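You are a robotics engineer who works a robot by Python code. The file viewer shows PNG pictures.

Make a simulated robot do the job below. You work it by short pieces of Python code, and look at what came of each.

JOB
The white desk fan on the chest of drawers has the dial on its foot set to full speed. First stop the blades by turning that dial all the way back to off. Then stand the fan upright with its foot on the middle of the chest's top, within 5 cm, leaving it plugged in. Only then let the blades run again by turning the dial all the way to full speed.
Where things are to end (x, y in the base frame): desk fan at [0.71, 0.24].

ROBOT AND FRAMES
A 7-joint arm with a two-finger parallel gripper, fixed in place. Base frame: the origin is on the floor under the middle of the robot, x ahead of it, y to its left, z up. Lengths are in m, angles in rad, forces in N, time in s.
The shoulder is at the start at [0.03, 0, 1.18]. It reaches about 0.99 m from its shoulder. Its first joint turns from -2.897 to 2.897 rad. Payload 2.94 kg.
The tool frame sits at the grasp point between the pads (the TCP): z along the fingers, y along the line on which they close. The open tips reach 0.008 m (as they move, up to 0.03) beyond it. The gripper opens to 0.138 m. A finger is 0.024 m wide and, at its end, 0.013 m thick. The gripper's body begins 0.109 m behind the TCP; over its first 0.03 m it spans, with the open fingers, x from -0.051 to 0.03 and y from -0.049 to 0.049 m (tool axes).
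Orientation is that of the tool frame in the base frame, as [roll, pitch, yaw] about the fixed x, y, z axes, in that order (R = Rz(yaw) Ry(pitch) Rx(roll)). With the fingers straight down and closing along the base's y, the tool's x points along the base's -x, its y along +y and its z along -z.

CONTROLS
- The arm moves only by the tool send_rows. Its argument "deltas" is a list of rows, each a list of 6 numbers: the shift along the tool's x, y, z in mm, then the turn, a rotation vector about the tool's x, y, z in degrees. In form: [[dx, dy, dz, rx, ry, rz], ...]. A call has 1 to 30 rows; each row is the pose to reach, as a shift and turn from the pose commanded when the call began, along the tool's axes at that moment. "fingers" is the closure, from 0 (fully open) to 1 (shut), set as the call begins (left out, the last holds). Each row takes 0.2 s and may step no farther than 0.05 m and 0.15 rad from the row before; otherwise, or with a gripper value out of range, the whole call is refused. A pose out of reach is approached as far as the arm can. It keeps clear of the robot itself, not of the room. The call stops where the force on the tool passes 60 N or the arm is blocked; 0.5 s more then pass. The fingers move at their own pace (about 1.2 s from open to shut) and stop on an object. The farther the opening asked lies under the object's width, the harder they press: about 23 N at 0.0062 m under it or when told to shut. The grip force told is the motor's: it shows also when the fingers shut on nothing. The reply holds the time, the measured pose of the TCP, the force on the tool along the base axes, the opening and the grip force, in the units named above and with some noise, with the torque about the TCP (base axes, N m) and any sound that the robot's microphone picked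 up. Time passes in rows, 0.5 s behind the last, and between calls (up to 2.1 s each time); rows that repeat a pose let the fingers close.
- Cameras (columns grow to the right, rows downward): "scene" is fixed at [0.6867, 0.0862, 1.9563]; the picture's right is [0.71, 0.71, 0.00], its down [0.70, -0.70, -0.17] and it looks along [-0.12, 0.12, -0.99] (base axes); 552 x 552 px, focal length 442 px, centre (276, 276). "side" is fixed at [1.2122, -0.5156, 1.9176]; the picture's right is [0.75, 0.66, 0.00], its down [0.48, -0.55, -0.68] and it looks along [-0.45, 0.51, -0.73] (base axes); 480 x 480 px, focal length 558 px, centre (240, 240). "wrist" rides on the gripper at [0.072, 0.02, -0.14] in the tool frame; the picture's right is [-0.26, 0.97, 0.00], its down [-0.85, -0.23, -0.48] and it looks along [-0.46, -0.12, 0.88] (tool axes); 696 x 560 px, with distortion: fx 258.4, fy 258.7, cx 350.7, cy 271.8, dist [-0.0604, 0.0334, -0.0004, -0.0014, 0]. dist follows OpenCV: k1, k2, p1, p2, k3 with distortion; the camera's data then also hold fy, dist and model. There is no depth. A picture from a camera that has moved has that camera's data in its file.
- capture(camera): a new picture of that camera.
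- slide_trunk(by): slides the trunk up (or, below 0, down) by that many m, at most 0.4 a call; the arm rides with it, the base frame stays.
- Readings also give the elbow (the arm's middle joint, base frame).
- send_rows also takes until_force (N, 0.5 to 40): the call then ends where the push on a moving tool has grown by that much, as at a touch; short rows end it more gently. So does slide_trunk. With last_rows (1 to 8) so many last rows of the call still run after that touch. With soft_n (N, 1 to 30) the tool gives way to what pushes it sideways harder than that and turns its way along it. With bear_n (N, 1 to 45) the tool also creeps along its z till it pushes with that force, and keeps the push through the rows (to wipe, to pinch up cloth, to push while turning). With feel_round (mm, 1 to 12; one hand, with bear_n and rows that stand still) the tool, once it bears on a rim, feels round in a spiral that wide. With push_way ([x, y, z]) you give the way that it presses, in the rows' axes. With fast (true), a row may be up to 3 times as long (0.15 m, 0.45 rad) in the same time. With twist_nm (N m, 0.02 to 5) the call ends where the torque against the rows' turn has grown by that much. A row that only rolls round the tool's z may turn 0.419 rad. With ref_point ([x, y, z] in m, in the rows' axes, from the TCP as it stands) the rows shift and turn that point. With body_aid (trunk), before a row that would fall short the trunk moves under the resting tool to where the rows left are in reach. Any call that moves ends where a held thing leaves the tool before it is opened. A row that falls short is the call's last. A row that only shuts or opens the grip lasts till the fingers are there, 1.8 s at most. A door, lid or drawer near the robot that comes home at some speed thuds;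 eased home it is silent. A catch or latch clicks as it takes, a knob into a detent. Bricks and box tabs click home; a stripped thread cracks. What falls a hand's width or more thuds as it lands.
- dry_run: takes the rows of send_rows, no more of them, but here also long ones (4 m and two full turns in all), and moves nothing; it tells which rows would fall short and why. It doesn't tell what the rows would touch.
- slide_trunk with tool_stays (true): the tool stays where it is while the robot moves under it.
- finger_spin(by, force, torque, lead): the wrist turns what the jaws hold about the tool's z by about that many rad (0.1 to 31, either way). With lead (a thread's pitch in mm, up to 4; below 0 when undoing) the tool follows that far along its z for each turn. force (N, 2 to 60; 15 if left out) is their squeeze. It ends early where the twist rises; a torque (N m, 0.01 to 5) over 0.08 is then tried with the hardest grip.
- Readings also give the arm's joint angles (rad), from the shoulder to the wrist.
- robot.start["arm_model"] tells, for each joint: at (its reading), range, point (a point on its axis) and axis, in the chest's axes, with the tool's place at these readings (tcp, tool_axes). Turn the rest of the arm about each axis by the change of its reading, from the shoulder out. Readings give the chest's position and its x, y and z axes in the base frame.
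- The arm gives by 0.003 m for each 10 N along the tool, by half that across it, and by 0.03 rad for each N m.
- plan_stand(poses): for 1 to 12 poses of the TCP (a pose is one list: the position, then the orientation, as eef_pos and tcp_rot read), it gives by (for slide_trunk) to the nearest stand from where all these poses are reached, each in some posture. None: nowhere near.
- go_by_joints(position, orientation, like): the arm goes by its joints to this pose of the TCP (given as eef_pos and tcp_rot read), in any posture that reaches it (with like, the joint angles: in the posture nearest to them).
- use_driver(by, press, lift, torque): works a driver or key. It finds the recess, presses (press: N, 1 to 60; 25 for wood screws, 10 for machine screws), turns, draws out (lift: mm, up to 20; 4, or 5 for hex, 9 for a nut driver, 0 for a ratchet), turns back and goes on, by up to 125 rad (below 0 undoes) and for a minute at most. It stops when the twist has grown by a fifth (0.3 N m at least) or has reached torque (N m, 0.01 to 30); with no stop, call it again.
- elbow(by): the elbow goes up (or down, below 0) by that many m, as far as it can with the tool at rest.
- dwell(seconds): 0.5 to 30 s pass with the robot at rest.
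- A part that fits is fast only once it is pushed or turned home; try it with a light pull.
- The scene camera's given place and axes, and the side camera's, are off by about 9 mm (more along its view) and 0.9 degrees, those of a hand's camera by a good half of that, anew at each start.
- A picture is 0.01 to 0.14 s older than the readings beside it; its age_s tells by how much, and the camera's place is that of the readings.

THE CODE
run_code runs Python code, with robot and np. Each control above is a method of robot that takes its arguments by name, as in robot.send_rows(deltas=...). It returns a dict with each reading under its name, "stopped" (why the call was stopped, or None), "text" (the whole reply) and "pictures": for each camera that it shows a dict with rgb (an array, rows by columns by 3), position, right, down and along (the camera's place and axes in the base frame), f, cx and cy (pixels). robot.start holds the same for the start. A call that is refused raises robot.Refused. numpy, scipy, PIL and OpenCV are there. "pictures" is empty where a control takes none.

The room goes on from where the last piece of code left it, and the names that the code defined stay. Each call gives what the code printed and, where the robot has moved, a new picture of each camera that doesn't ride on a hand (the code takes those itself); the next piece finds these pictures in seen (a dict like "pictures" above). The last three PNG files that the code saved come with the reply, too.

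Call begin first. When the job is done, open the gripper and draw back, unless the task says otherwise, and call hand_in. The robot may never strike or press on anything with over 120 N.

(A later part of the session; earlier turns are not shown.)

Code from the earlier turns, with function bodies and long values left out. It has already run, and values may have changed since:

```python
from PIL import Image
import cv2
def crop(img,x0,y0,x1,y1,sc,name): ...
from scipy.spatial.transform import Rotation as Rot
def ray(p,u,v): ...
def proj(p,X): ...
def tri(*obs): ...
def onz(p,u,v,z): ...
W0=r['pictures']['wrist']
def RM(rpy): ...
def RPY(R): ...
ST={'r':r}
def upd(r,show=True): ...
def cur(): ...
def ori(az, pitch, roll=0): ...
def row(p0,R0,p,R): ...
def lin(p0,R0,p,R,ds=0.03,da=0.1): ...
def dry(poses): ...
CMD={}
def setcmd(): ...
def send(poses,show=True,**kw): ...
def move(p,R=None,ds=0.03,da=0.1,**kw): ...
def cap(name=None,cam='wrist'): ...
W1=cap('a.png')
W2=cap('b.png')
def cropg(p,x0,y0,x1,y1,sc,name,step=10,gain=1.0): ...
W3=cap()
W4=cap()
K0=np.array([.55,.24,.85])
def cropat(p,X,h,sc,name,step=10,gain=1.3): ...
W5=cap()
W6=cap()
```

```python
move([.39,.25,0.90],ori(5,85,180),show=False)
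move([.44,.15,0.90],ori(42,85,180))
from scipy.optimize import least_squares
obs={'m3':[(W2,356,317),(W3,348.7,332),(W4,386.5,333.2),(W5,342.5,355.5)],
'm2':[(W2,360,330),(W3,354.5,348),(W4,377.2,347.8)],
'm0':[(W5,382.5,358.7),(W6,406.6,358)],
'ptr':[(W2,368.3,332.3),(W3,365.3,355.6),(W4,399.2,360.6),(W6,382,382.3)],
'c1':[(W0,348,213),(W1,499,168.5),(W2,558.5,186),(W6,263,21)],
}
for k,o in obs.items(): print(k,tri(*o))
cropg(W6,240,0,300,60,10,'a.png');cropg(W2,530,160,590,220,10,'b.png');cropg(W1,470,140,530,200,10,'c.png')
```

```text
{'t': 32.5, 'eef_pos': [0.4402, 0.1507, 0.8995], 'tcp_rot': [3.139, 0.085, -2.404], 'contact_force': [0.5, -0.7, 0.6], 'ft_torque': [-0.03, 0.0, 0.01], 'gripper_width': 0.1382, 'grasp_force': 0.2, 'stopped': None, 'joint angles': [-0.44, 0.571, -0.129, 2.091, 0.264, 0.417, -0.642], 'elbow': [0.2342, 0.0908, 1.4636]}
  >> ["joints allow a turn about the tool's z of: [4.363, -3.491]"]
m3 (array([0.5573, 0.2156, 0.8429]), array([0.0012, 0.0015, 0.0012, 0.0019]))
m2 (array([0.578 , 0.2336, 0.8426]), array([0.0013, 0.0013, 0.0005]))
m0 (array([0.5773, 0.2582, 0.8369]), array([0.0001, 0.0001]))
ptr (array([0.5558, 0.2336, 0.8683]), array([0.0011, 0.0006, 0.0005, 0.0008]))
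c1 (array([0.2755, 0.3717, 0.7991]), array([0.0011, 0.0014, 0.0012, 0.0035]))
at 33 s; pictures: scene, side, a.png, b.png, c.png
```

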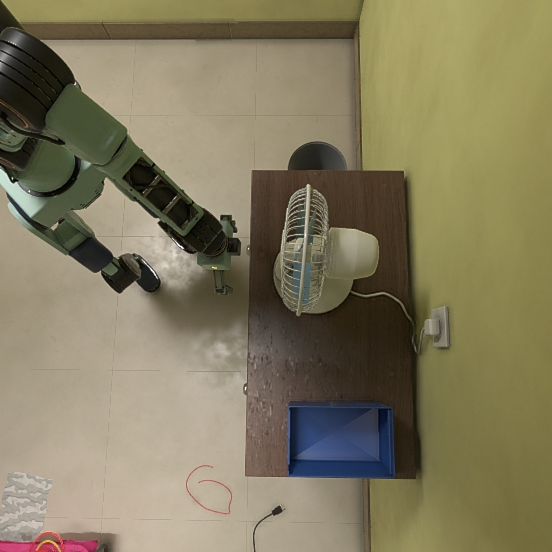

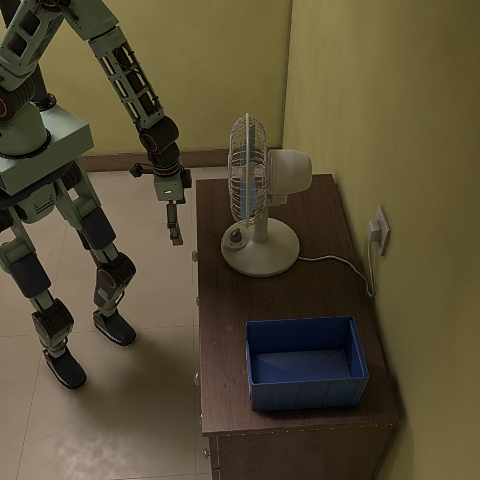

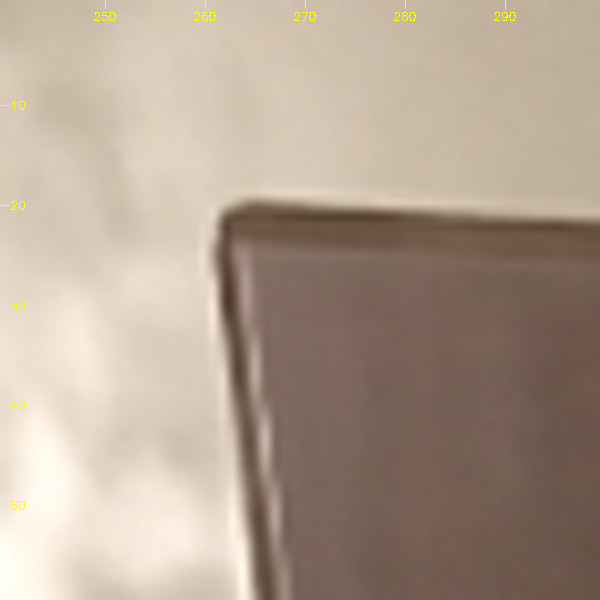

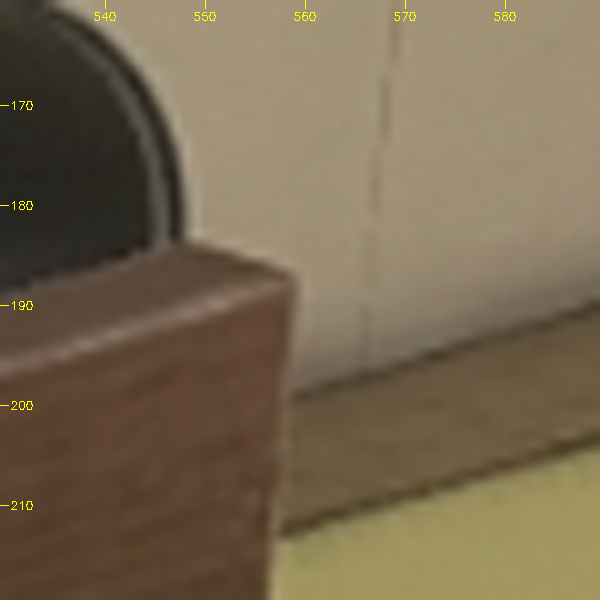

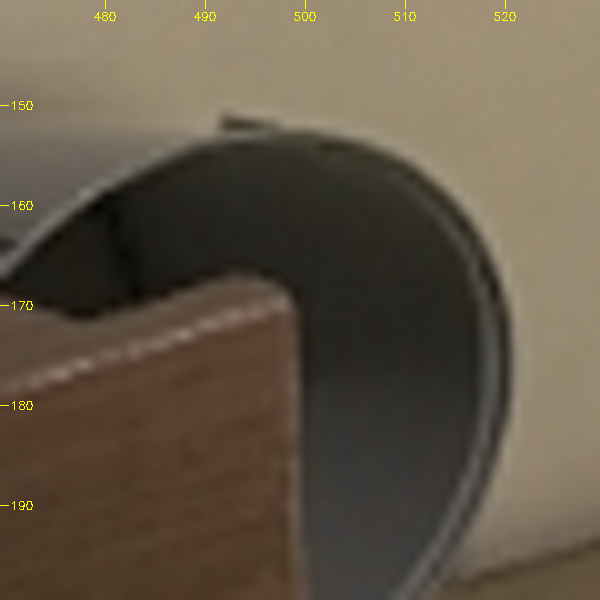

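```python
obs['c1']=[(W0,348,213),(W1,498.3,169.5),(W2,558.5,187.3),(W6,263.3,23.3)]
org={3:(322,290),4:(353,297),5:(314,305),6:(332,314)};WW={3:W3,4:W4,5:W5,6:W6}
edges={'pod':{3:[(163,400),(200,315),(300,235),(400,203),(480,196),(580,208),(680,262),(735,325),(748,385),(735,450)],
4:[(153,440),(175,375),(250,295),(350,250),(470,234),(570,246),(660,293),(693,355)],
5:[(185,360),(230,285),(320,220),(420,194),(500,190),(600,210),(700,270)],
6:[(205,365),(260,285),(350,225),(450,196),(520,191),(620,210),(700,262)]},
'kb':{3:[(326,410),(350,368),(400,337),(465,324),(530,337),(580,380)],4:[(305,425),(330,385),(380,357),(440,347),(500,360),(540,395)],5:[(335,390),(365,350),(420,323),(470,315),(530,328),(575,365)],6:[(352,385),(375,348),(430,320),(485,311),(540,322),(582,355)]},
'kt':{3:[(380,458),(430,433),(480,427),(540,440),(580,475)],4:[(440,452),(490,453),(540,472)],5:[(370,462),(420,433),(480,422),(540,432)],6:[(400,458),(450,425),(510,413),(560,422)]}}
def corr(p,h):
    C=np.stack([p['right'],p['down'],p['along']],1)
    C2=C@Rot.from_rotvec(h[3:6]).as_matrix()
    q=dict(p);q['position']=p['position']+C@h[:3];q['right'],q['down'],q['along']=C2.T
    return q
names=list(obs)
def res(x):
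    h=x[:6];cx,cy,zp,rp,rk,zk,rt=x[6:13];P=x[13:].reshape(-1,3);out=list(h[:3]/.003)+list(h[3:]/.006)
    for k,X in zip(names,P):
        for p,u,v in obs[k]: out+=list((proj(corr(p,h),X)[0]-[u,v])/.6)
    for k,(z,rr) in {'pod':(zp,rp),'kb':(zp,rk),'kt':(zk,rt)}.items():
        for i,pts in edges[k].items():
            q=corr(WW[i],h)
            for X,Y in pts:
                w=onz(q,org[i][0]+X/9-.5,org[i][1]+Y/9-.5,z)
                out.append((np.hypot(w[0]-cx,w[1]-cy)-rr)/.0008)
    out+=[(P[i][2]-zp)/.0005 for i in range(3)]
    out.append((rt-rk+.0005)/.001)
    return np.array(out)
x0=np.r_[np.zeros(6),.553,.24,.842,.03,.013,.855,.013,np.concatenate([tri(*obs[k])[0] for k in names])]
sol=least_squares(res,x0,x_scale=.001);x=sol.x
print(np.sqrt(np.mean(sol.fun**2)));sd=np.sqrt(np.diag(np.linalg.inv(sol.jac.T@sol.jac)))
print(x[:6],sd[:6]);print(x[6:13],sd[6:13])
for k,X in zip(names,x[13:].reshape(-1,3)): print(k,X,np.degrees(np.arctan2(X[1]-x[7],X[0]-x[6])),np.hypot(X[1]-x[7],X[0]-x[6]))
H=x[:6].copy()
```

```text
0.9113284198706025
[0.0017 0.0031 0.0022 0.0054 0.004  0.0003] [0.0009 0.0017 0.0026 0.0029 0.0022 0.0036]
[0.5522 0.2448 0.8423 0.0347 0.015  0.8576 0.0144] [0.0003 0.0002 0.0028 0.0003 0.0003 0.0028 0.0006]
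m3 [0.5568 0.2188 0.8428] -79.80102437225041 0.02639452375263964
m2 [0.577  0.2368 0.8424] -17.863252582678957 0.02604644854509695
m0 [0.5734 0.2614 0.842 ] 38.03568897368369 0.026949994921854008
ptr [0.5549 0.2361 0.8692] -72.83078000867067 0.009101111084316202
c1 [0.2778 0.3728 0.8022] 154.99599878028167 0.30276145604368254
at 33 s; pictures: none, as the robot has not moved
```

```python
C0,C1,C2,C3,C4,C5,C6=[corr(w,H) for w in (W0,W1,W2,W3,W4,W5,W6)]
def cp(x0,y0,sc,pts): return [(x0+X/sc-.5,y0+Y/sc-.5) for X,Y in pts]
rim=[(C1,cp(280,235,4,[(872,720),(860,600),(800,470),(720,380),(600,318),(450,298),(25,700),(30,620),(70,520),(825,860)])),(C2,cp(310,275,6,[(110,835),(250,740),(400,688),(560,672),(700,682),(830,715)])),(C0,cp(270,290,5,[(450,335),(500,400),(522,500),(520,620),(500,740),(480,810)]))]
ring=[(C1,cp(280,235,4,[(125,560),(150,650),(250,745),(400,770),(560,735),(650,640),(680,520),(640,400),(540,322),(420,305),(250,355),(160,450)])),(C2,cp(310,275,6,[(340,835),(450,805),(560,797),(680,808),(790,835)])),(C0,cp(270,290,5,[(325,430),(345,520),(330,640),(295,750),(240,845)]))]
def circ(c,az,el,rr,n=720):
    nn=np.array([np.cos(az)*np.cos(el),np.sin(az)*np.cos(el),np.sin(el)]);a=np.array([-np.sin(az),np.cos(az),0]);b=np.cross(nn,a)
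    t=np.linspace(0,2*np.pi,n)[:,None];return c+rr*(a*np.cos(t)+b*np.sin(t))
def cres(x,data):
    P=circ(x[:3],x[3],x[4],x[5],4000);o=[]
    for p,pts in data:
        U=proj(p,P)
        for q in pts: o.append(np.min(np.linalg.norm(U-q,axis=1)))
    return np.array(o)
for d,x0 in((rim,[.575,.265,1.07,.73,0,.13]),(ring,[.545,.238,1.07,.73,0,.08])):
    so=least_squares(cres,x0,args=(d,),x_scale=[.01]*3+[.1,.1,.01],diff_step=None);print(so.x,np.degrees(so.x[3:5]),np.sqrt(np.mean(so.fun**2)))
# foot outline
foot=[(C2,cp(310,275,6,[(48,370),(100,235),(220,125),(430,60),(620,100),(750,220),(788,340)])),(C1,cp(280,235,4,[(175,210),(220,105),(370,40),(500,90),(555,200)])),(C0,cp(270,290,5,[(200,225),(260,115),(400,72),(530,120),(588,220)]))]
so=least_squares(lambda y:cres(np.r_[y[0],y[1],.806,0,np.pi/2,y[2]],foot),[.595,.285,.095],x_scale=.01);print(so.x,np.sqrt(np.mean(so.fun**2)))
print('col', tri((C4,385,420),(C6,455,405)),tri((C3,383,385),(C4,379,380),(C6,447,365)))
```

```text
[ 0.5706  0.2624  1.0713  0.6983 -0.0239  0.1295] [40.0101 -1.3714] 0.6555182468988294
[ 0.5424  0.2387  1.072   0.6977 -0.0286  0.083 ] [39.9736 -1.6382] 0.9825741697738375
[0.6047 0.289  0.1055] 0.9156375789221058
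col (array([0.5999, 0.2881, 0.8984]), array([0.0006, 0.0006])) (array([0.6052, 0.2919, 0.8507]), array([0.0043, 0.0055, 0.002 ]))
at 33 s; pictures: none, as the robot has not moved
```

```python
FAN={'c':np.array([.6047,.289]),'az':np.radians(40)}
def toolpts(w):
    P={}
    g=lambda *a:np.stack(np.meshgrid(*a),-1).reshape(-1,3)
    L=np.linspace
    tip=0.03 if w<0.08 else 0.02
    f=g(L(-.012,.012,3),[w/2,w/2+.013],L(-.035,tip,8));P['finger']=np.r_[f,f*[1,-1,1]]
    f=g(L(-.02,.02,3),L(w/2,w/2+.045,4),L(-.109,-.04,6));P['link']=np.r_[f,f*[1,-1,1]]
    P['body']=g(L(-.055,.035,5),L(-.052,.052,5),L(-.2,-.109,6))
    t=L(0,2*np.pi,16)
    P['wrist']=np.array([[.06*np.cos(a),.06*np.sin(a),z] for a in t for z in L(-.33,-.2,6)])
    P['cam']=g(L(.05,.10,3),L(-.005,.045,3),L(-.175,-.125,3))
    return P
def fanframe(X):
    c,a=FAN['c'],FAN['az'];d=X[:,:2]-c
    return d@[np.cos(a),np.sin(a)],d@[-np.sin(a),np.cos(a)],X[:,2]
def sdcyl(r,h,R,Hh,rr=0):
    q=np.stack([r-R+rr,np.abs(h)-Hh+rr],1);return np.minimum(q.max(1),0)+np.linalg.norm(np.maximum(q,0),axis=1)-rr
def clear(p,R,w):
    out={}
    for k,P in toolpts(w).items():
        X=p+P@R.T;b,l,z=fanframe(X)
        d={'cage':sdcyl(np.hypot(l,z-1.0713),b+.043,.131,.042,.025),'motor':sdcyl(np.hypot(l,z-1.0713),b-.05,.052,.06),
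           'col':sdcyl(np.hypot(b+.003,l),z-.92,.02,.1),'foot':sdcyl(np.hypot(b,l),z-.81,.106,.018),'pod':sdcyl(np.hypot(b+.0685,l),z-.82,.035,.0223),'top':np.where(X[:,0]+X[:,1]>.61,z-.802,1)}
        for n,v in d.items(): out[k+'-'+n]=v.min()
    return out
def chk(P,w,n=5):
    m={}
    for p,R in P:
        for k,v in clear(p,R,w).items(): m[k]=min(m.get(k,9),v)
    print([(k,round(float(v),4)) for k,v in sorted(m.items(),key=lambda t:t[1])[:n]])
KN=np.array([.5522,.2448,.861]);PIT=28
def kp(az,back=0,K=None):
    K=KN if K is None else K
    R=ori(az,PIT,180);return K-R[:,2]*(.02+back),R
arc=[kp(a) for a in np.arange(-20,106,5)]
chk(arc,.03,8)
w1=(np.array([.42,.24,.92]),ori(10,70,180));w2=kp(-20,.11)
path=lin(*cur(),*w1)+lin(*w1,*w2)+lin(*w2,*kp(-20))
chk(path,.055,8)
dry([w1,w2,kp(-20)]+arc[2::3])
```

```text
[('finger-pod', 0.0034), ('body-cage', 0.0124), ('finger-col', 0.0142), ('finger-foot', 0.0177), ('link-cage', 0.0386), ('cam-top', 0.0388), ('link-pod', 0.0412), ('link-foot', 0.0435)]
[('finger-pod', 0.0034), ('finger-col', 0.0045), ('body-cage', 0.0135), ('finger-foot', 0.0177), ('cam-top', 0.0388), ('link-cage', 0.0397), ('link-foot', 0.0435), ('finger-top', 0.0437)]
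every row is in reach
at 35 s; pictures: scene, side
```

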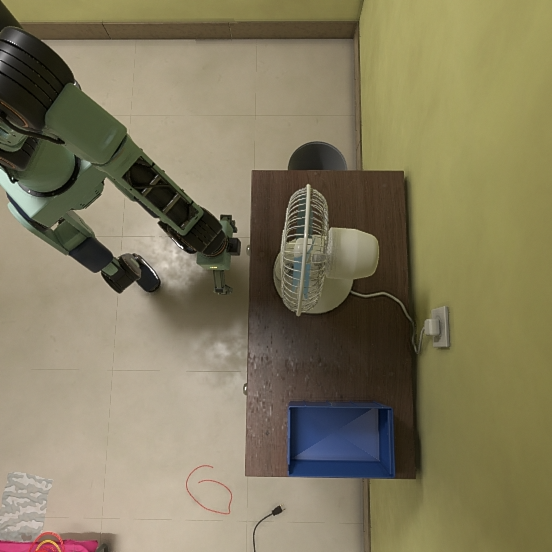

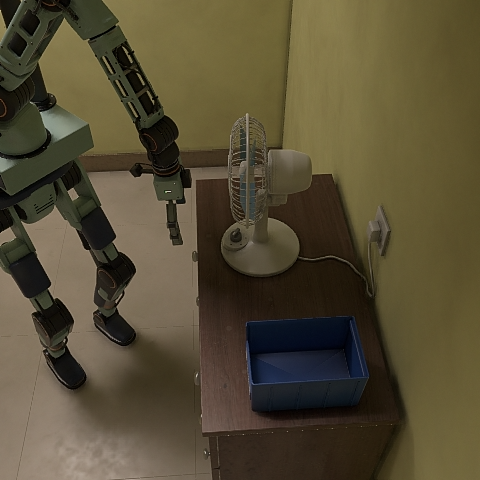

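```python
PIT=25
chk([kp(a) for a in np.arange(-20,106,5)],.03,5)
w2=kp(-18,.11)
move(*w1,fingers=0.66); move(*w2,da=.07)
W7=cap('a.png');cropat(corr(W7,H),KN,70,6,'b.png')
```

```text
[('finger-pod', 0.0036), ('finger-col', 0.0143), ('finger-foot', 0.0179), ('body-cage', 0.0194), ('cam-top', 0.0296)]
{'t': 38.4, 'eef_pos': [0.4206, 0.2405, 0.9211], 'tcp_rot': [3.139, 0.345, -2.967], 'contact_force': [1.0, 0.9, -0.2], 'ft_torque': [-0.01, 0.03, 0.03], 'gripper_width': 0.0466, 'grasp_force': 0.1, 'stopped': None, 'joint angles': [-1.04, 0.532, -0.454, 2.227, 0.482, 0.136, 0.035], 'elbow': [0.1459, 0.1719, 1.4749]}
  >> ["joints allow a turn about the tool's z of: [3.665, -4.712]"]
{'t': 42.3, 'eef_pos': [0.4419, 0.282, 0.9159], 'tcp_rot': [3.128, 1.131, 2.819], 'contact_force': [-0.1, -0.5, 0.1], 'ft_torque': [0.0, -0.02, -0.01], 'gripper_width': 0.0466, 'grasp_force': 0.1, 'stopped': None, 'joint angles': [-1.642, 1.054, -0.597, 2.059, 1.815, -0.641, -0.234], 'elbow': [0.0241, 0.3274, 1.3319]}
  >> ["joints allow a turn about the tool's z of: [1.745, -2.793]"]
at 42 s; pictures: scene, side, a.png, b.png
```

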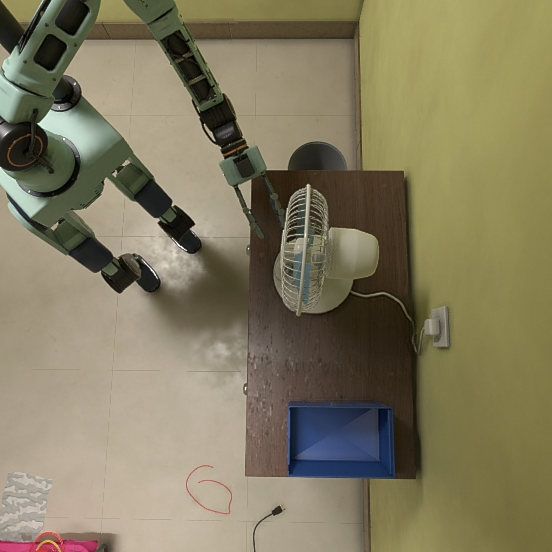

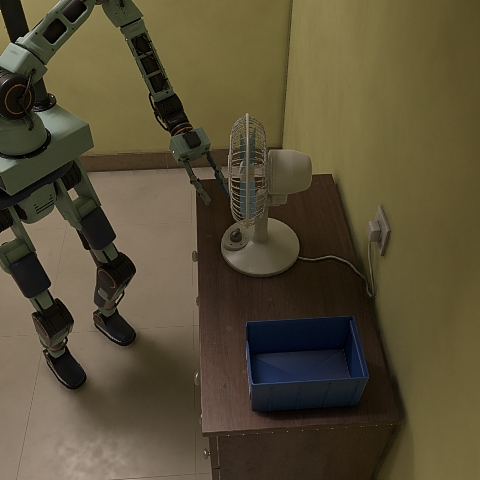

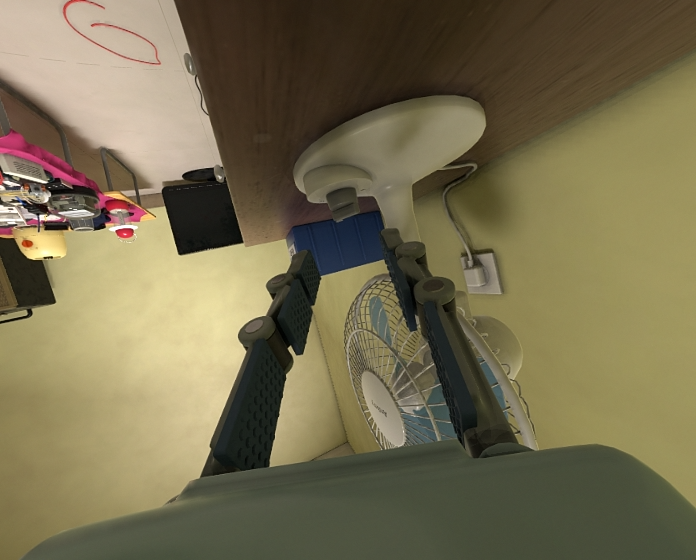

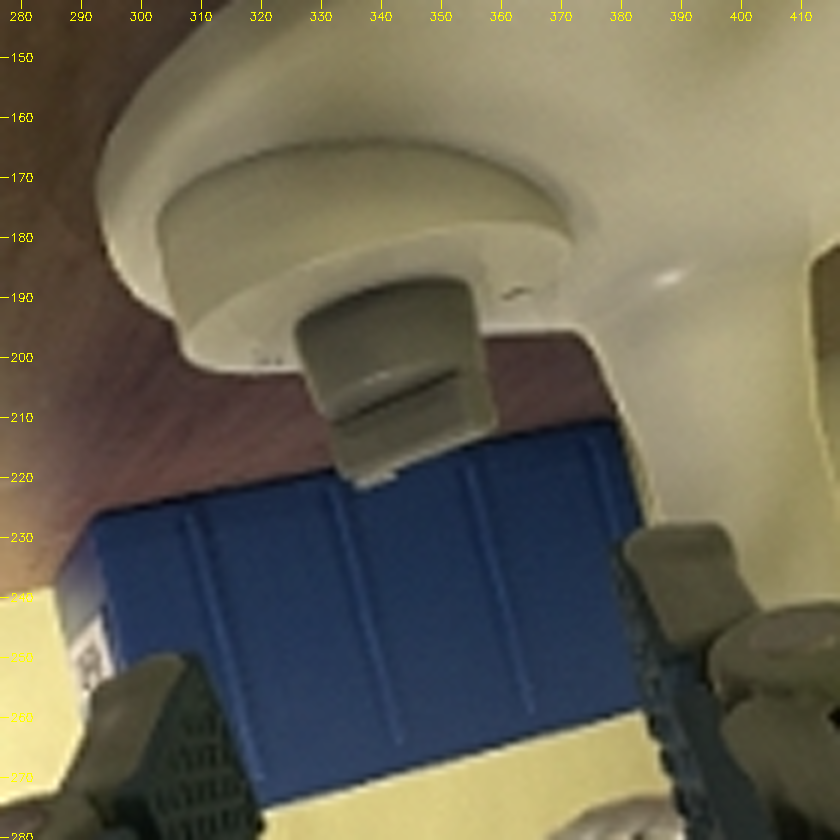

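```python
org[7]=(277,141);WW[7]=W7;SC={3:9,4:9,5:9,6:9,7:6}
edges['pod'][7]=[(185,345),(230,300),(320,255),(420,228),(500,221),(560,232),(230,370)]
edges['kb'][7]=[(298,322),(335,297),(390,280),(440,277),(468,284)]
edges['kt'][7]=[(330,397),(378,376),(430,363)]
obs['m0'].append((W7,362.5,189.2));obs['m3'].append((W7,321.2,199.8));obs['ptr'].append((W7,339,220.3))
def res(x):
    h=x[:6];cx,cy,zp,rp,rk,zk,rt=x[6:13];P=x[13:].reshape(-1,3);out=list(h[:3]/.003)+list(h[3:]/.006)
    for k,X in zip(names,P):
        for p,u,v in obs[k]: out+=list((proj(corr(p,h),X)[0]-[u,v])/.6)
    for k,(z,rr) in {'pod':(zp,rp),'kb':(zp,rk),'kt':(zk,rt)}.items():
        C=circ(np.array([cx,cy,z]),0,np.pi/2,rr,1500)
        for i,pts in edges[k].items():
            U=proj(corr(WW[i],h),C)
            for X,Y in pts:
                q=np.array([org[i][0]+X/SC[i]-.5,org[i][1]+Y/SC[i]-.5]);j=np.argmin(np.linalg.norm(U[:-1]-q,axis=1));t=U[j+1]-U[j];t/=np.linalg.norm(t);e=q-U[j]
                out.append((t[0]*e[1]-t[1]*e[0])/.7)
    out+=[(P[i][2]-zp)/.0005 for i in range(3)]
    out.append((rt-rk+.0005)/.001)
    return np.array(out)
sol=least_squares(res,x,x_scale=.001);x=sol.x
print(np.sqrt(np.mean(sol.fun**2)));sd=np.sqrt(np.diag(np.linalg.inv(sol.jac.T@sol.jac)))
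print(x[:6],sd[:6]);print(x[6:13],sd[6:13])
for k,X in zip(names,x[13:].reshape(-1,3)): print(k,X,np.degrees(np.arctan2(X[1]-x[7],X[0]-x[6])),np.hypot(X[1]-x[7],X[0]-x[6]))
H=x[:6].copy();KG=x[6:13].copy()
def overlay(p,name,K=None,h=90,sc=5,ctr=None):
    K=KG[:2] if K is None else K[:2]
    q=corr(p,H);u,v=proj(q,np.r_[K,.86] if ctr is None else ctr)[0].round().astype(int);x0,y0=max(u-h,0),max(v-h,0)
    im=cv2.resize(np.clip(p['rgb'][y0:v+h,x0:u+h]*1.4,0,255).astype(np.uint8),None,fx=sc,fy=sc,interpolation=cv2.INTER_CUBIC)
    def dots(P,col):
        for a,b in proj(q,P): cv2.circle(im,(int((a-x0+.5)*sc),int((b-y0+.5)*sc)),1,col,-1)
    for z,rr in((KG[2],KG[3]),(KG[2],KG[4]),(KG[5],KG[6])): dots(circ(np.r_[K,z],0,np.pi/2,rr,40),(255,0,0))
    pp,R=cur();w=ST['r']['gripper_width']
    for sg in(1,-1):
        T=np.array([[a,sg*w/2,.03] for a in np.linspace(-.012,.012,9)]+[[a,sg*w/2,b] for a in(-.012,.012) for b in np.linspace(0,.03,7)])
        dots(pp+T@R.T,(0,255,0))
    Image.fromarray(im).save(name)
overlay(W7,'a.png')
```

```text
0.8672611564514511
[ 0.0021 -0.001   0.0048  0.005   0.0037  0.0073] [0.0008 0.0011 0.0004 0.001  0.0022 0.0017]
[0.5517 0.2448 0.8369 0.0349 0.0151 0.8519 0.0142] [0.0002 0.0002 0.001  0.0002 0.0002 0.0011 0.0005]
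m3 [0.5562 0.2187 0.8372] -80.24675011312664 0.026541518297489457
m2 [0.5765 0.2365 0.837 ] -18.574903795838168 0.026132178219698387
m0 [0.5734 0.2616 0.8367] 37.768232097977695 0.027407985668481294
ptr [0.554  0.2354 0.8644] -76.39548707682884 0.009674383532531977
c1 [0.2768 0.3754 0.7964] 154.59699808069948 0.30441578730522734
at 42 s; pictures: a.png
```

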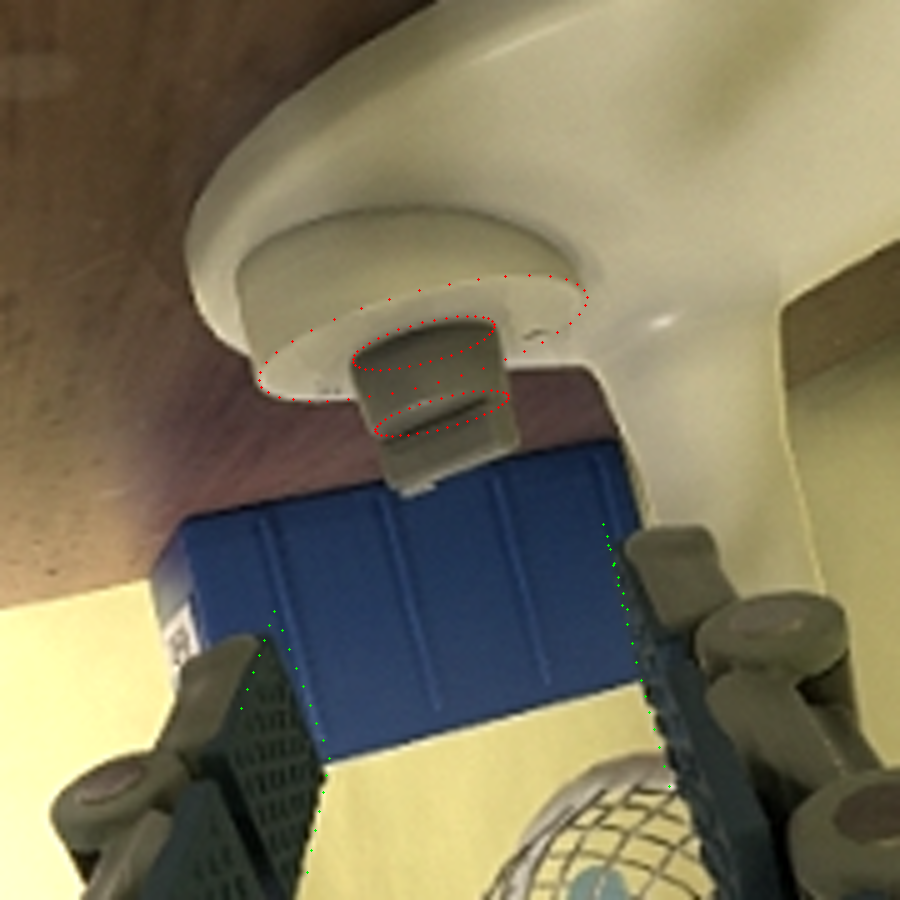

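```python
KN=np.array([KG[0],KG[1],.856])
def kp(az,back=0,K=None):
    K=KN if K is None else K
    R=ori(az,PIT,180);return K-R[:,2]*(.018+back),R
move(*kp(-18,.03),ds=.01,until_force=4)
W8=cap('b.png');overlay(W8,'a.png')
p,R=cur();print('knob in tool',R.T@(KN-p))
```

```text
{'t': 48.0, 'eef_pos': [0.5093, 0.2583, 0.8767], 'tcp_rot': [3.13, 1.128, 2.821], 'contact_force': [0.1, -0.1, 0.3], 'ft_torque': [0.0, -0.01, 0.0], 'gripper_width': 0.0466, 'grasp_force': 0.1, 'stopped': None, 'joint angles': [-1.531, 1.232, -0.674, 1.951, 1.667, -0.503, -0.096], 'elbow': [0.0669, 0.3453, 1.2788]}
  >> ["joints allow a turn about the tool's z of: [4.014, -2.793]"]
knob in tool [-0.0004  0.      0.0491]
at 48 s; pictures: scene, side, b.png, a.png
```

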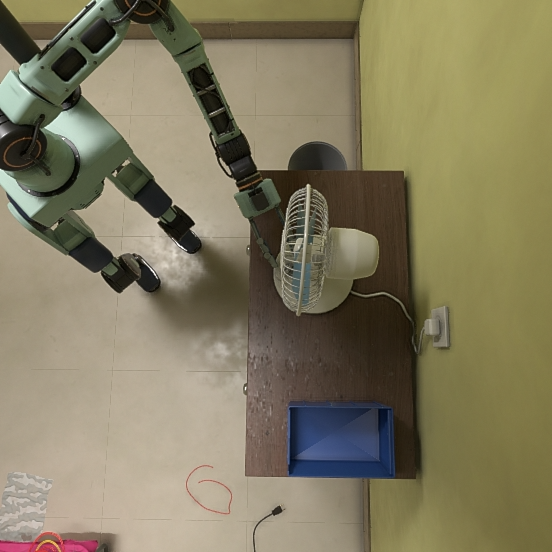

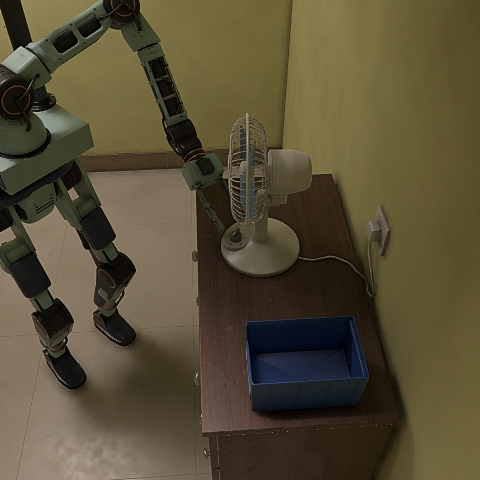

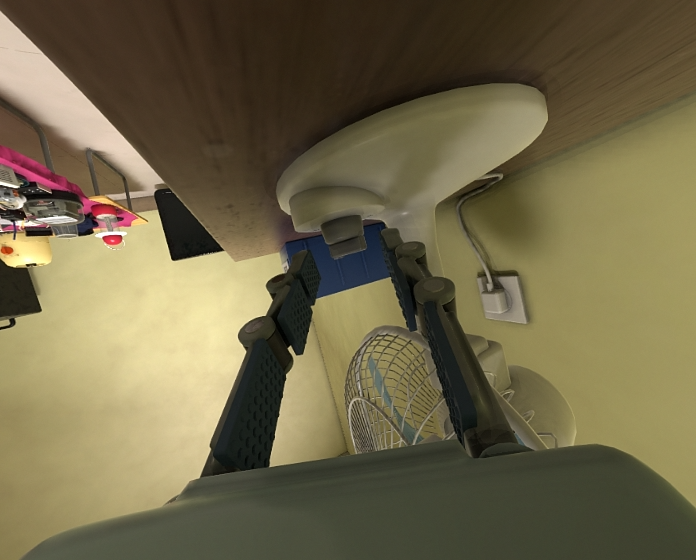

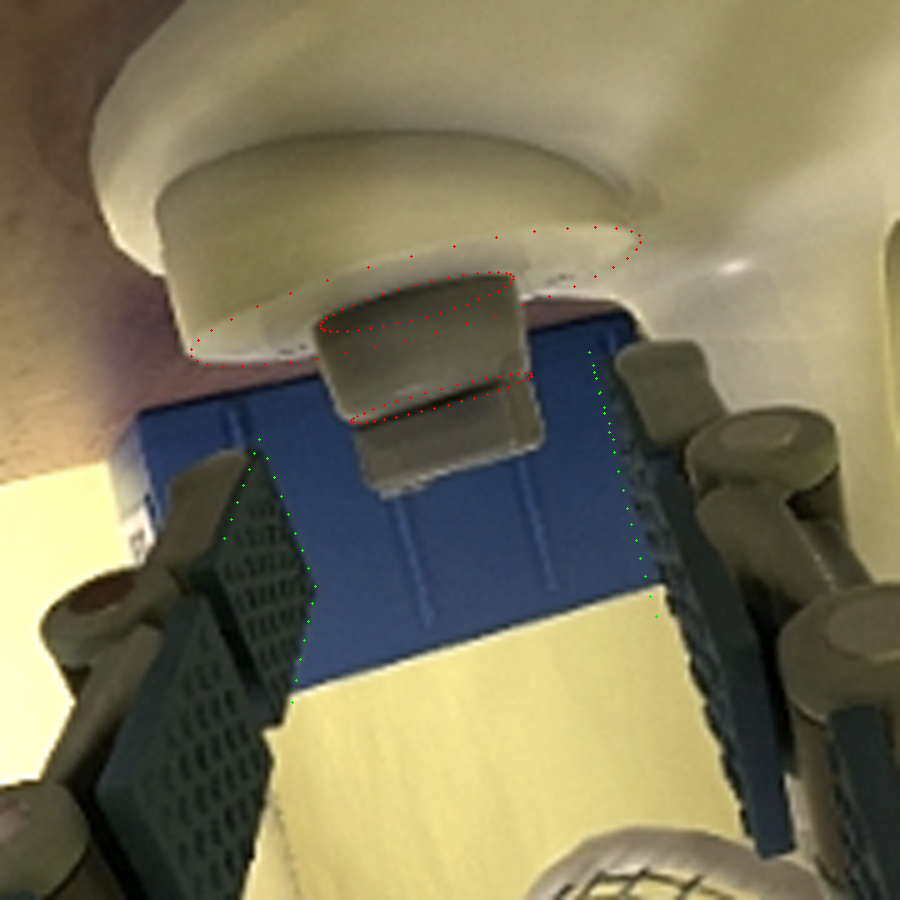

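```python
move(*kp(-18,0),ds=.004,until_force=3,fingers=.69)
W9=cap('b.png');overlay(W9,'a.png')
p,R=cur();print('knob in tool',R.T@(KN-p))
```

```text
{'t': 52.1, 'eef_pos': [0.5364, 0.2515, 0.8648], 'tcp_rot': [3.137, 1.133, 2.823], 'contact_force': [-0.2, -0.5, 0.3], 'ft_torque': [-0.04, -0.01, 0.01], 'gripper_width': 0.043, 'grasp_force': 0.1, 'stopped': None, 'joint angles': [-1.475, 1.288, -0.688, 1.897, 1.616, -0.48, -0.058], 'elbow': [0.0867, 0.347, 1.2556]}
  >> ["joints allow a turn about the tool's z of: [4.014, -2.793]"]
knob in tool [ 0.0009 -0.0016  0.0188]
at 52 s; pictures: scene, side, b.png, a.png
```

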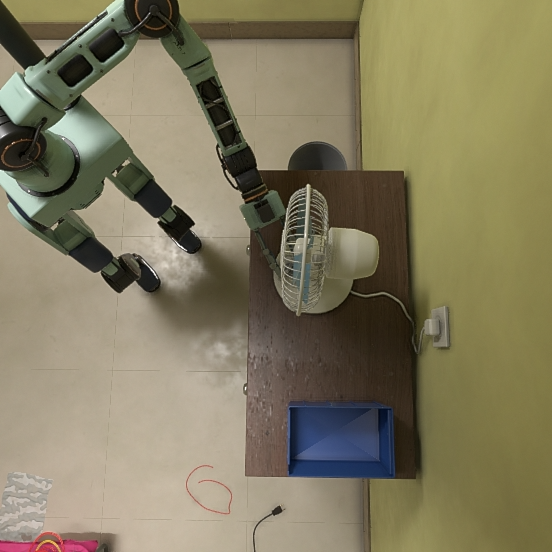

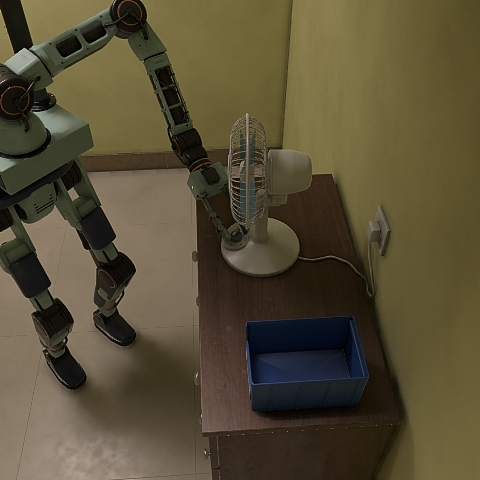

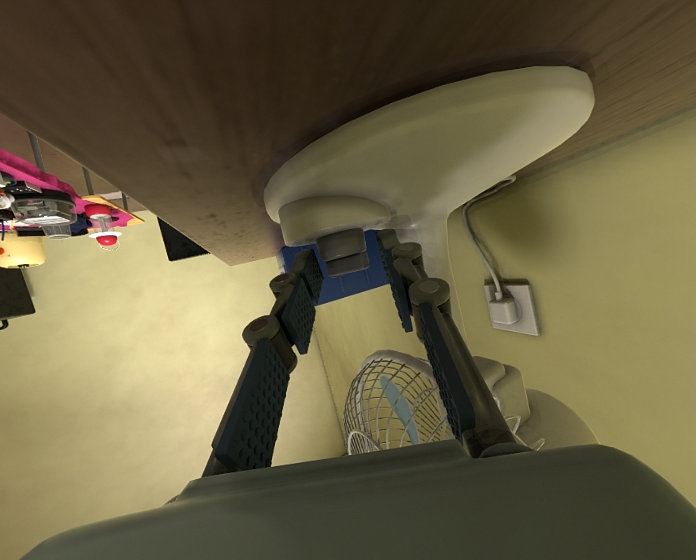

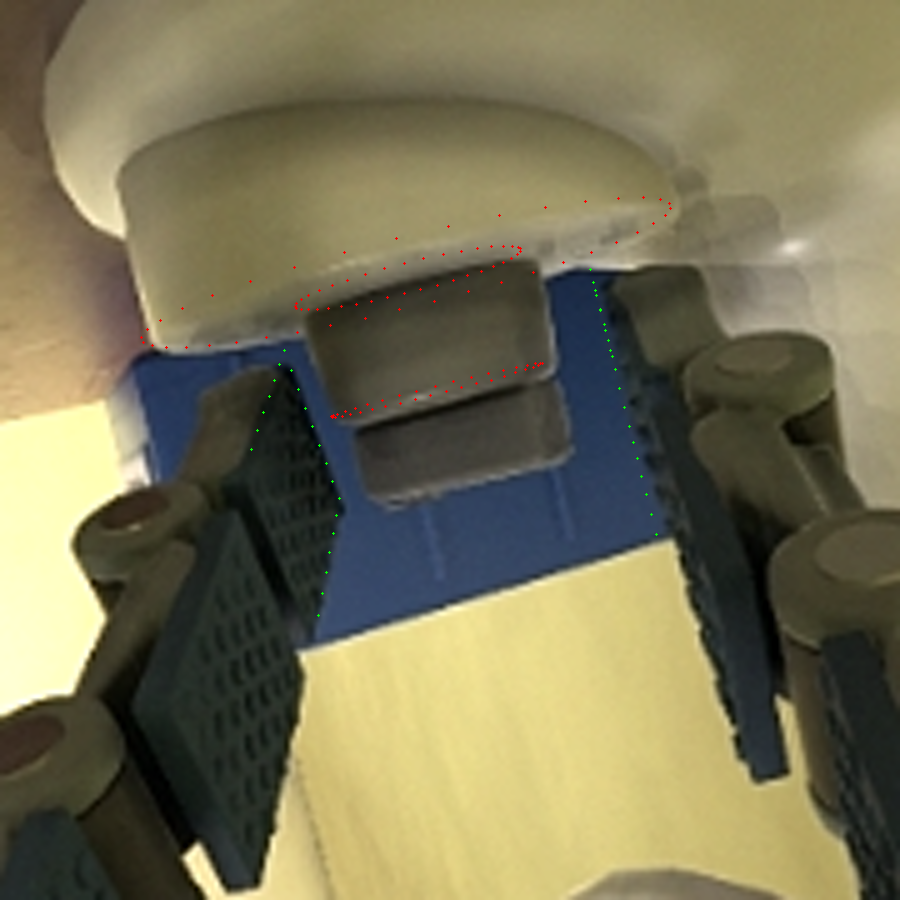

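```python
R=CMD['R'];p=CMD['p']-R[:,1]*.001
send([(p,R)]*3,show=False)
send([(p,R)]*6,fingers=.84)
W10=cap('b.png');overlay(W10,'a.png')
```

```text
{'t': 56.9, 'eef_pos': [0.5361, 0.2489, 0.8656], 'tcp_rot': [3.139, 1.133, 2.825], 'contact_force': [-0.8, -1.8, -0.4], 'ft_torque': [-0.02, 0.01, -0.04], 'gripper_width': 0.0308, 'grasp_force': 19.6, 'stopped': None, 'joint angles': [-1.475, 1.288, -0.689, 1.901, 1.613, -0.478, -0.054], 'elbow': [0.0867, 0.347, 1.2556]}
  >> ['mean force: [-0.53, -1.33, 0.12]', "joints allow a turn about the tool's z of: [4.014, -2.967]"]
at 57 s; pictures: scene, side, b.png, a.png
```

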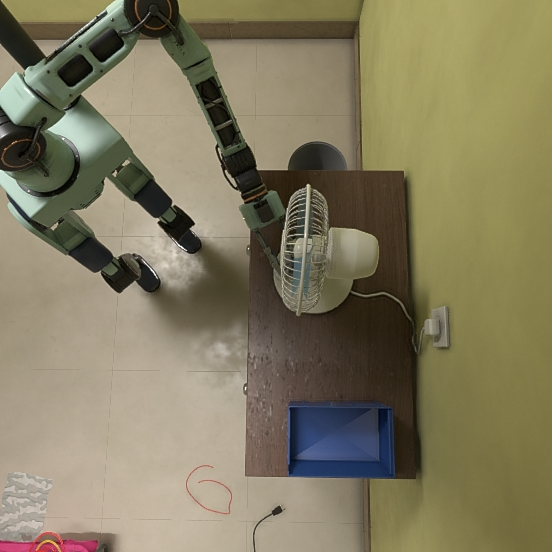

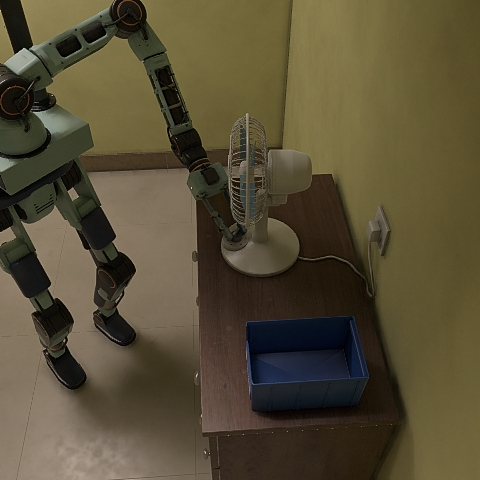

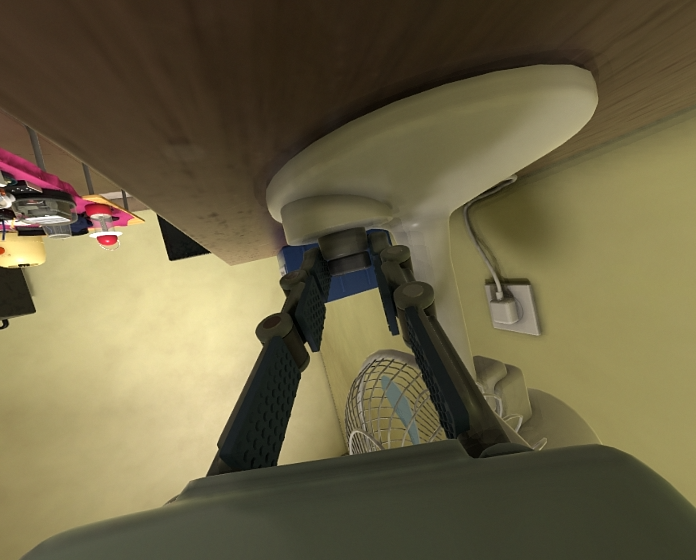

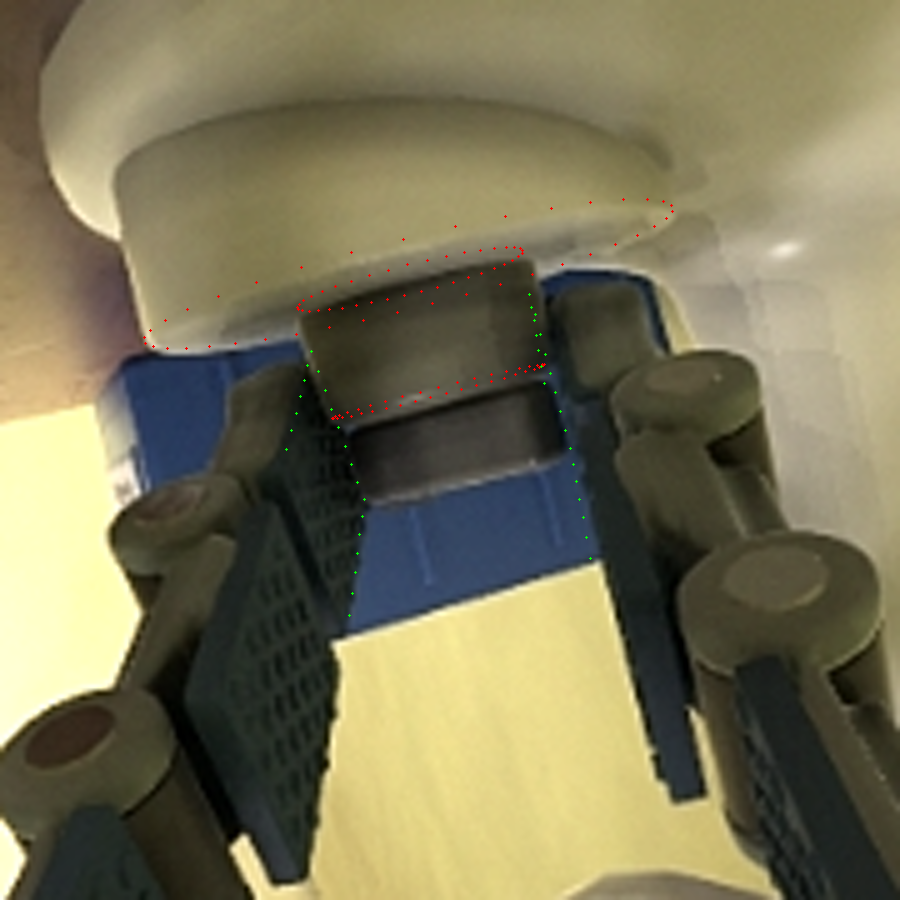

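```python
AX={'K':CMD['p']+CMD['R'][:,2]*.018,'tot':0}
def turn(deg,step=2.5,**kw):
    p0,R0=CMD['p'],CMD['R'];K=AX['K'];n=int(np.ceil(abs(deg)/step));P=[]
    for i in range(1,n+1):
        Q=Rot.from_rotvec([0,0,np.radians(deg*i/n)]).as_matrix();P.append((K+Q@(p0-K),Q@R0))
    r=send(P,show=False,**kw);p,R=cur()
    F=np.array(r['contact_force']);T=np.array(r['ft_torque'])+np.cross(p-K,F)
    ex=[l for l in r['text'].split('\n') if l.split(':')[0] not in ('t','eef_pos','tcp_rot','contact_force','ft_torque','gripper_width','grasp_force','joint angles','elbow','trunk travel left (down, up)','chest position','chest axes',"joints allow a turn about the tool's z of")]
    print('az %.1f'%np.degrees(np.arctan2(R[1,2],R[0,2])),'F',F,'Tk',T.round(2),'w',r['gripper_width'],r['grasp_force'],'j',r['joint angles'],r['stopped'],ex)
    return r
for i in range(4):
    r=turn(15,twist_nm=.35)
    if r['stopped'] or np.linalg.norm(r['contact_force'])>10: break
W11=cap('b.png');overlay(W11,'a.png')
```

```text
az -2.7 F [ 1.3 -2.4  0.6] Tk [ 0.01  0.07 -0.02] w 0.0308 19.6 j [-1.431, 1.258, -0.672, 2.093, 0.827, -0.639, 0.559] None []
az 12.2 F [ 0.7 -2.6 -0.1] Tk [-0.06 -0.01  0.03] w 0.0308 20.2 j [-1.299, 1.264, -0.651, 2.203, 0.393, -0.963, 0.747] None []
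az 27.2 F [-0.3 -4.   2.3] Tk [-0.05  0.06  0.02] w 0.0308 19.6 j [-1.168, 1.323, -0.71, 2.234, 0.063, -1.272, 0.801] None []
az 42.0 F [ 1.9 -4.4  2.6] Tk [-0.05  0.06  0.01] w 0.0308 19.0 j [-1.054, 1.419, -0.82, 2.18, -0.208, -1.539, 0.81] None ['heard: click']
at 65 s; pictures: scene, side, b.png, a.png
```

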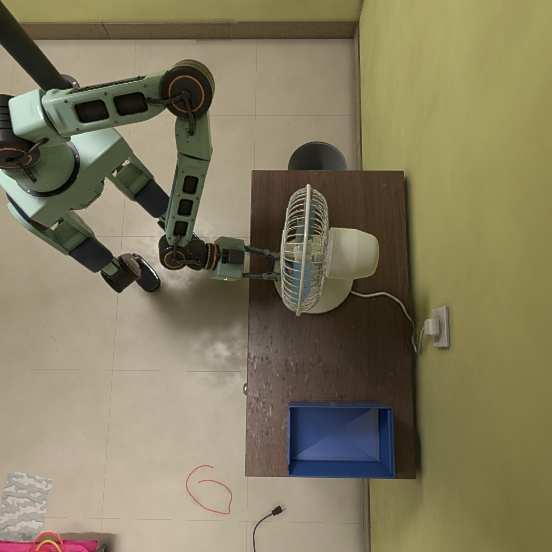

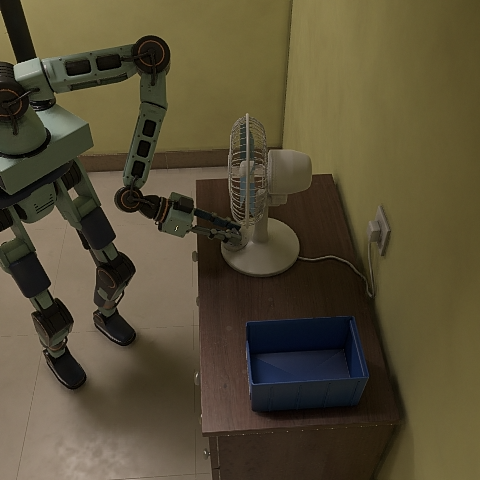

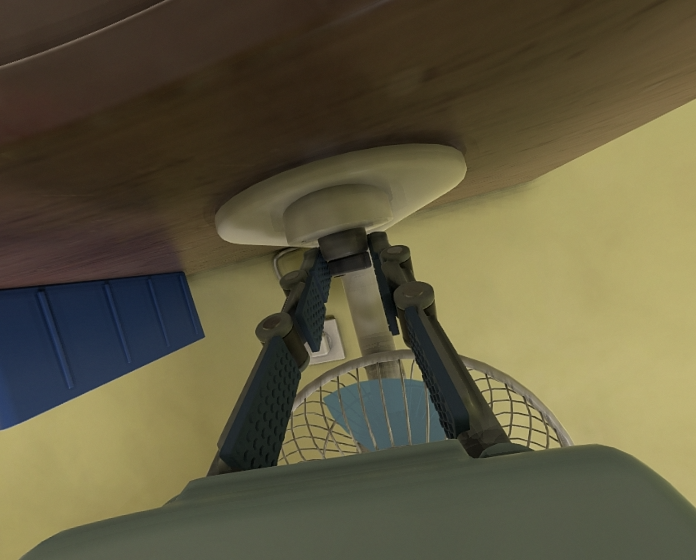

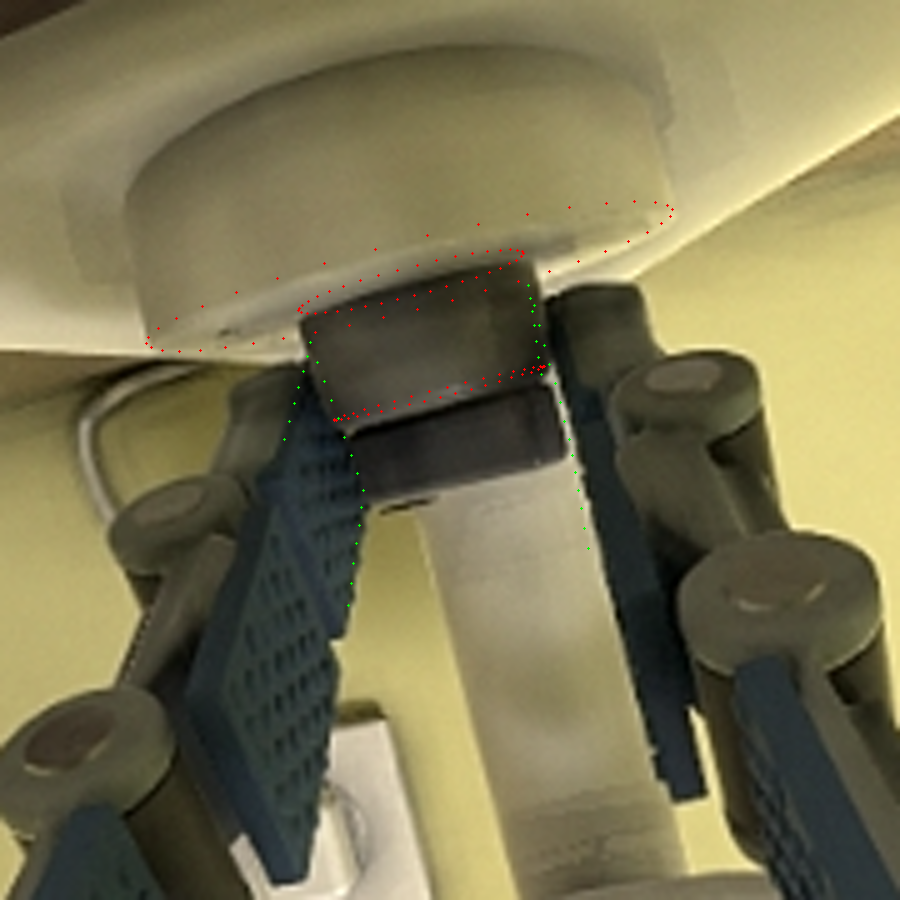

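```python
send([(CMD['p'],CMD['R'])]*4,fingers=.69)
turn(-30,step=3);turn(-30,step=3)
W12=cap('b.png');overlay(W12,'a.png');upd(ST['r']);
```

```text
{'t': 69.3, 'eef_pos': [0.5402, 0.2332, 0.8642], 'tcp_rot': [3.133, 1.133, -2.413], 'contact_force': [-0.5, 0.1, -0.2], 'ft_torque': [0.0, 0.02, 0.02], 'gripper_width': 0.0425, 'grasp_force': 0.1, 'stopped': None, 'joint angles': [-1.049, 1.421, -0.822, 2.176, -0.215, -1.548, 0.808], 'elbow': [0.2316, 0.3021, 1.2145]}
  >> ['mean force: [0.17, -0.52, 0.17]', "joints allow a turn about the tool's z of: [5.236, -1.745]"]
az 12.1 F [-0.8 -0.1  0.8] Tk [ 0.02 -0.01 -0.01] w 0.0425 0.1 j [-1.283, 1.253, -0.635, 2.201, 0.401, -0.97, 0.716] None []
az -17.7 F [0.5 0.8 0. ] Tk [ 0.    0.01 -0.04] w 0.0425 0.1 j [-1.545, 1.349, -0.77, 1.897, 1.688, -0.389, -0.066] None []
{'t': 74.3, 'eef_pos': [0.5356, 0.2505, 0.8641], 'tcp_rot': [3.135, 1.134, 2.825], 'contact_force': [0.5, 0.8, 0.0], 'ft_torque': [0.01, 0.01, -0.02], 'gripper_width': 0.0425, 'grasp_force': 0.1, 'stopped': None, 'joint angles': [-1.545, 1.349, -0.77, 1.897, 1.688, -0.389, -0.066], 'elbow': [0.0624, 0.3563, 1.2336]}
  >> ["joints allow a turn about the tool's z of: [4.014, -2.967]"]
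at 74 s; pictures: scene, side, b.png, a.png
```

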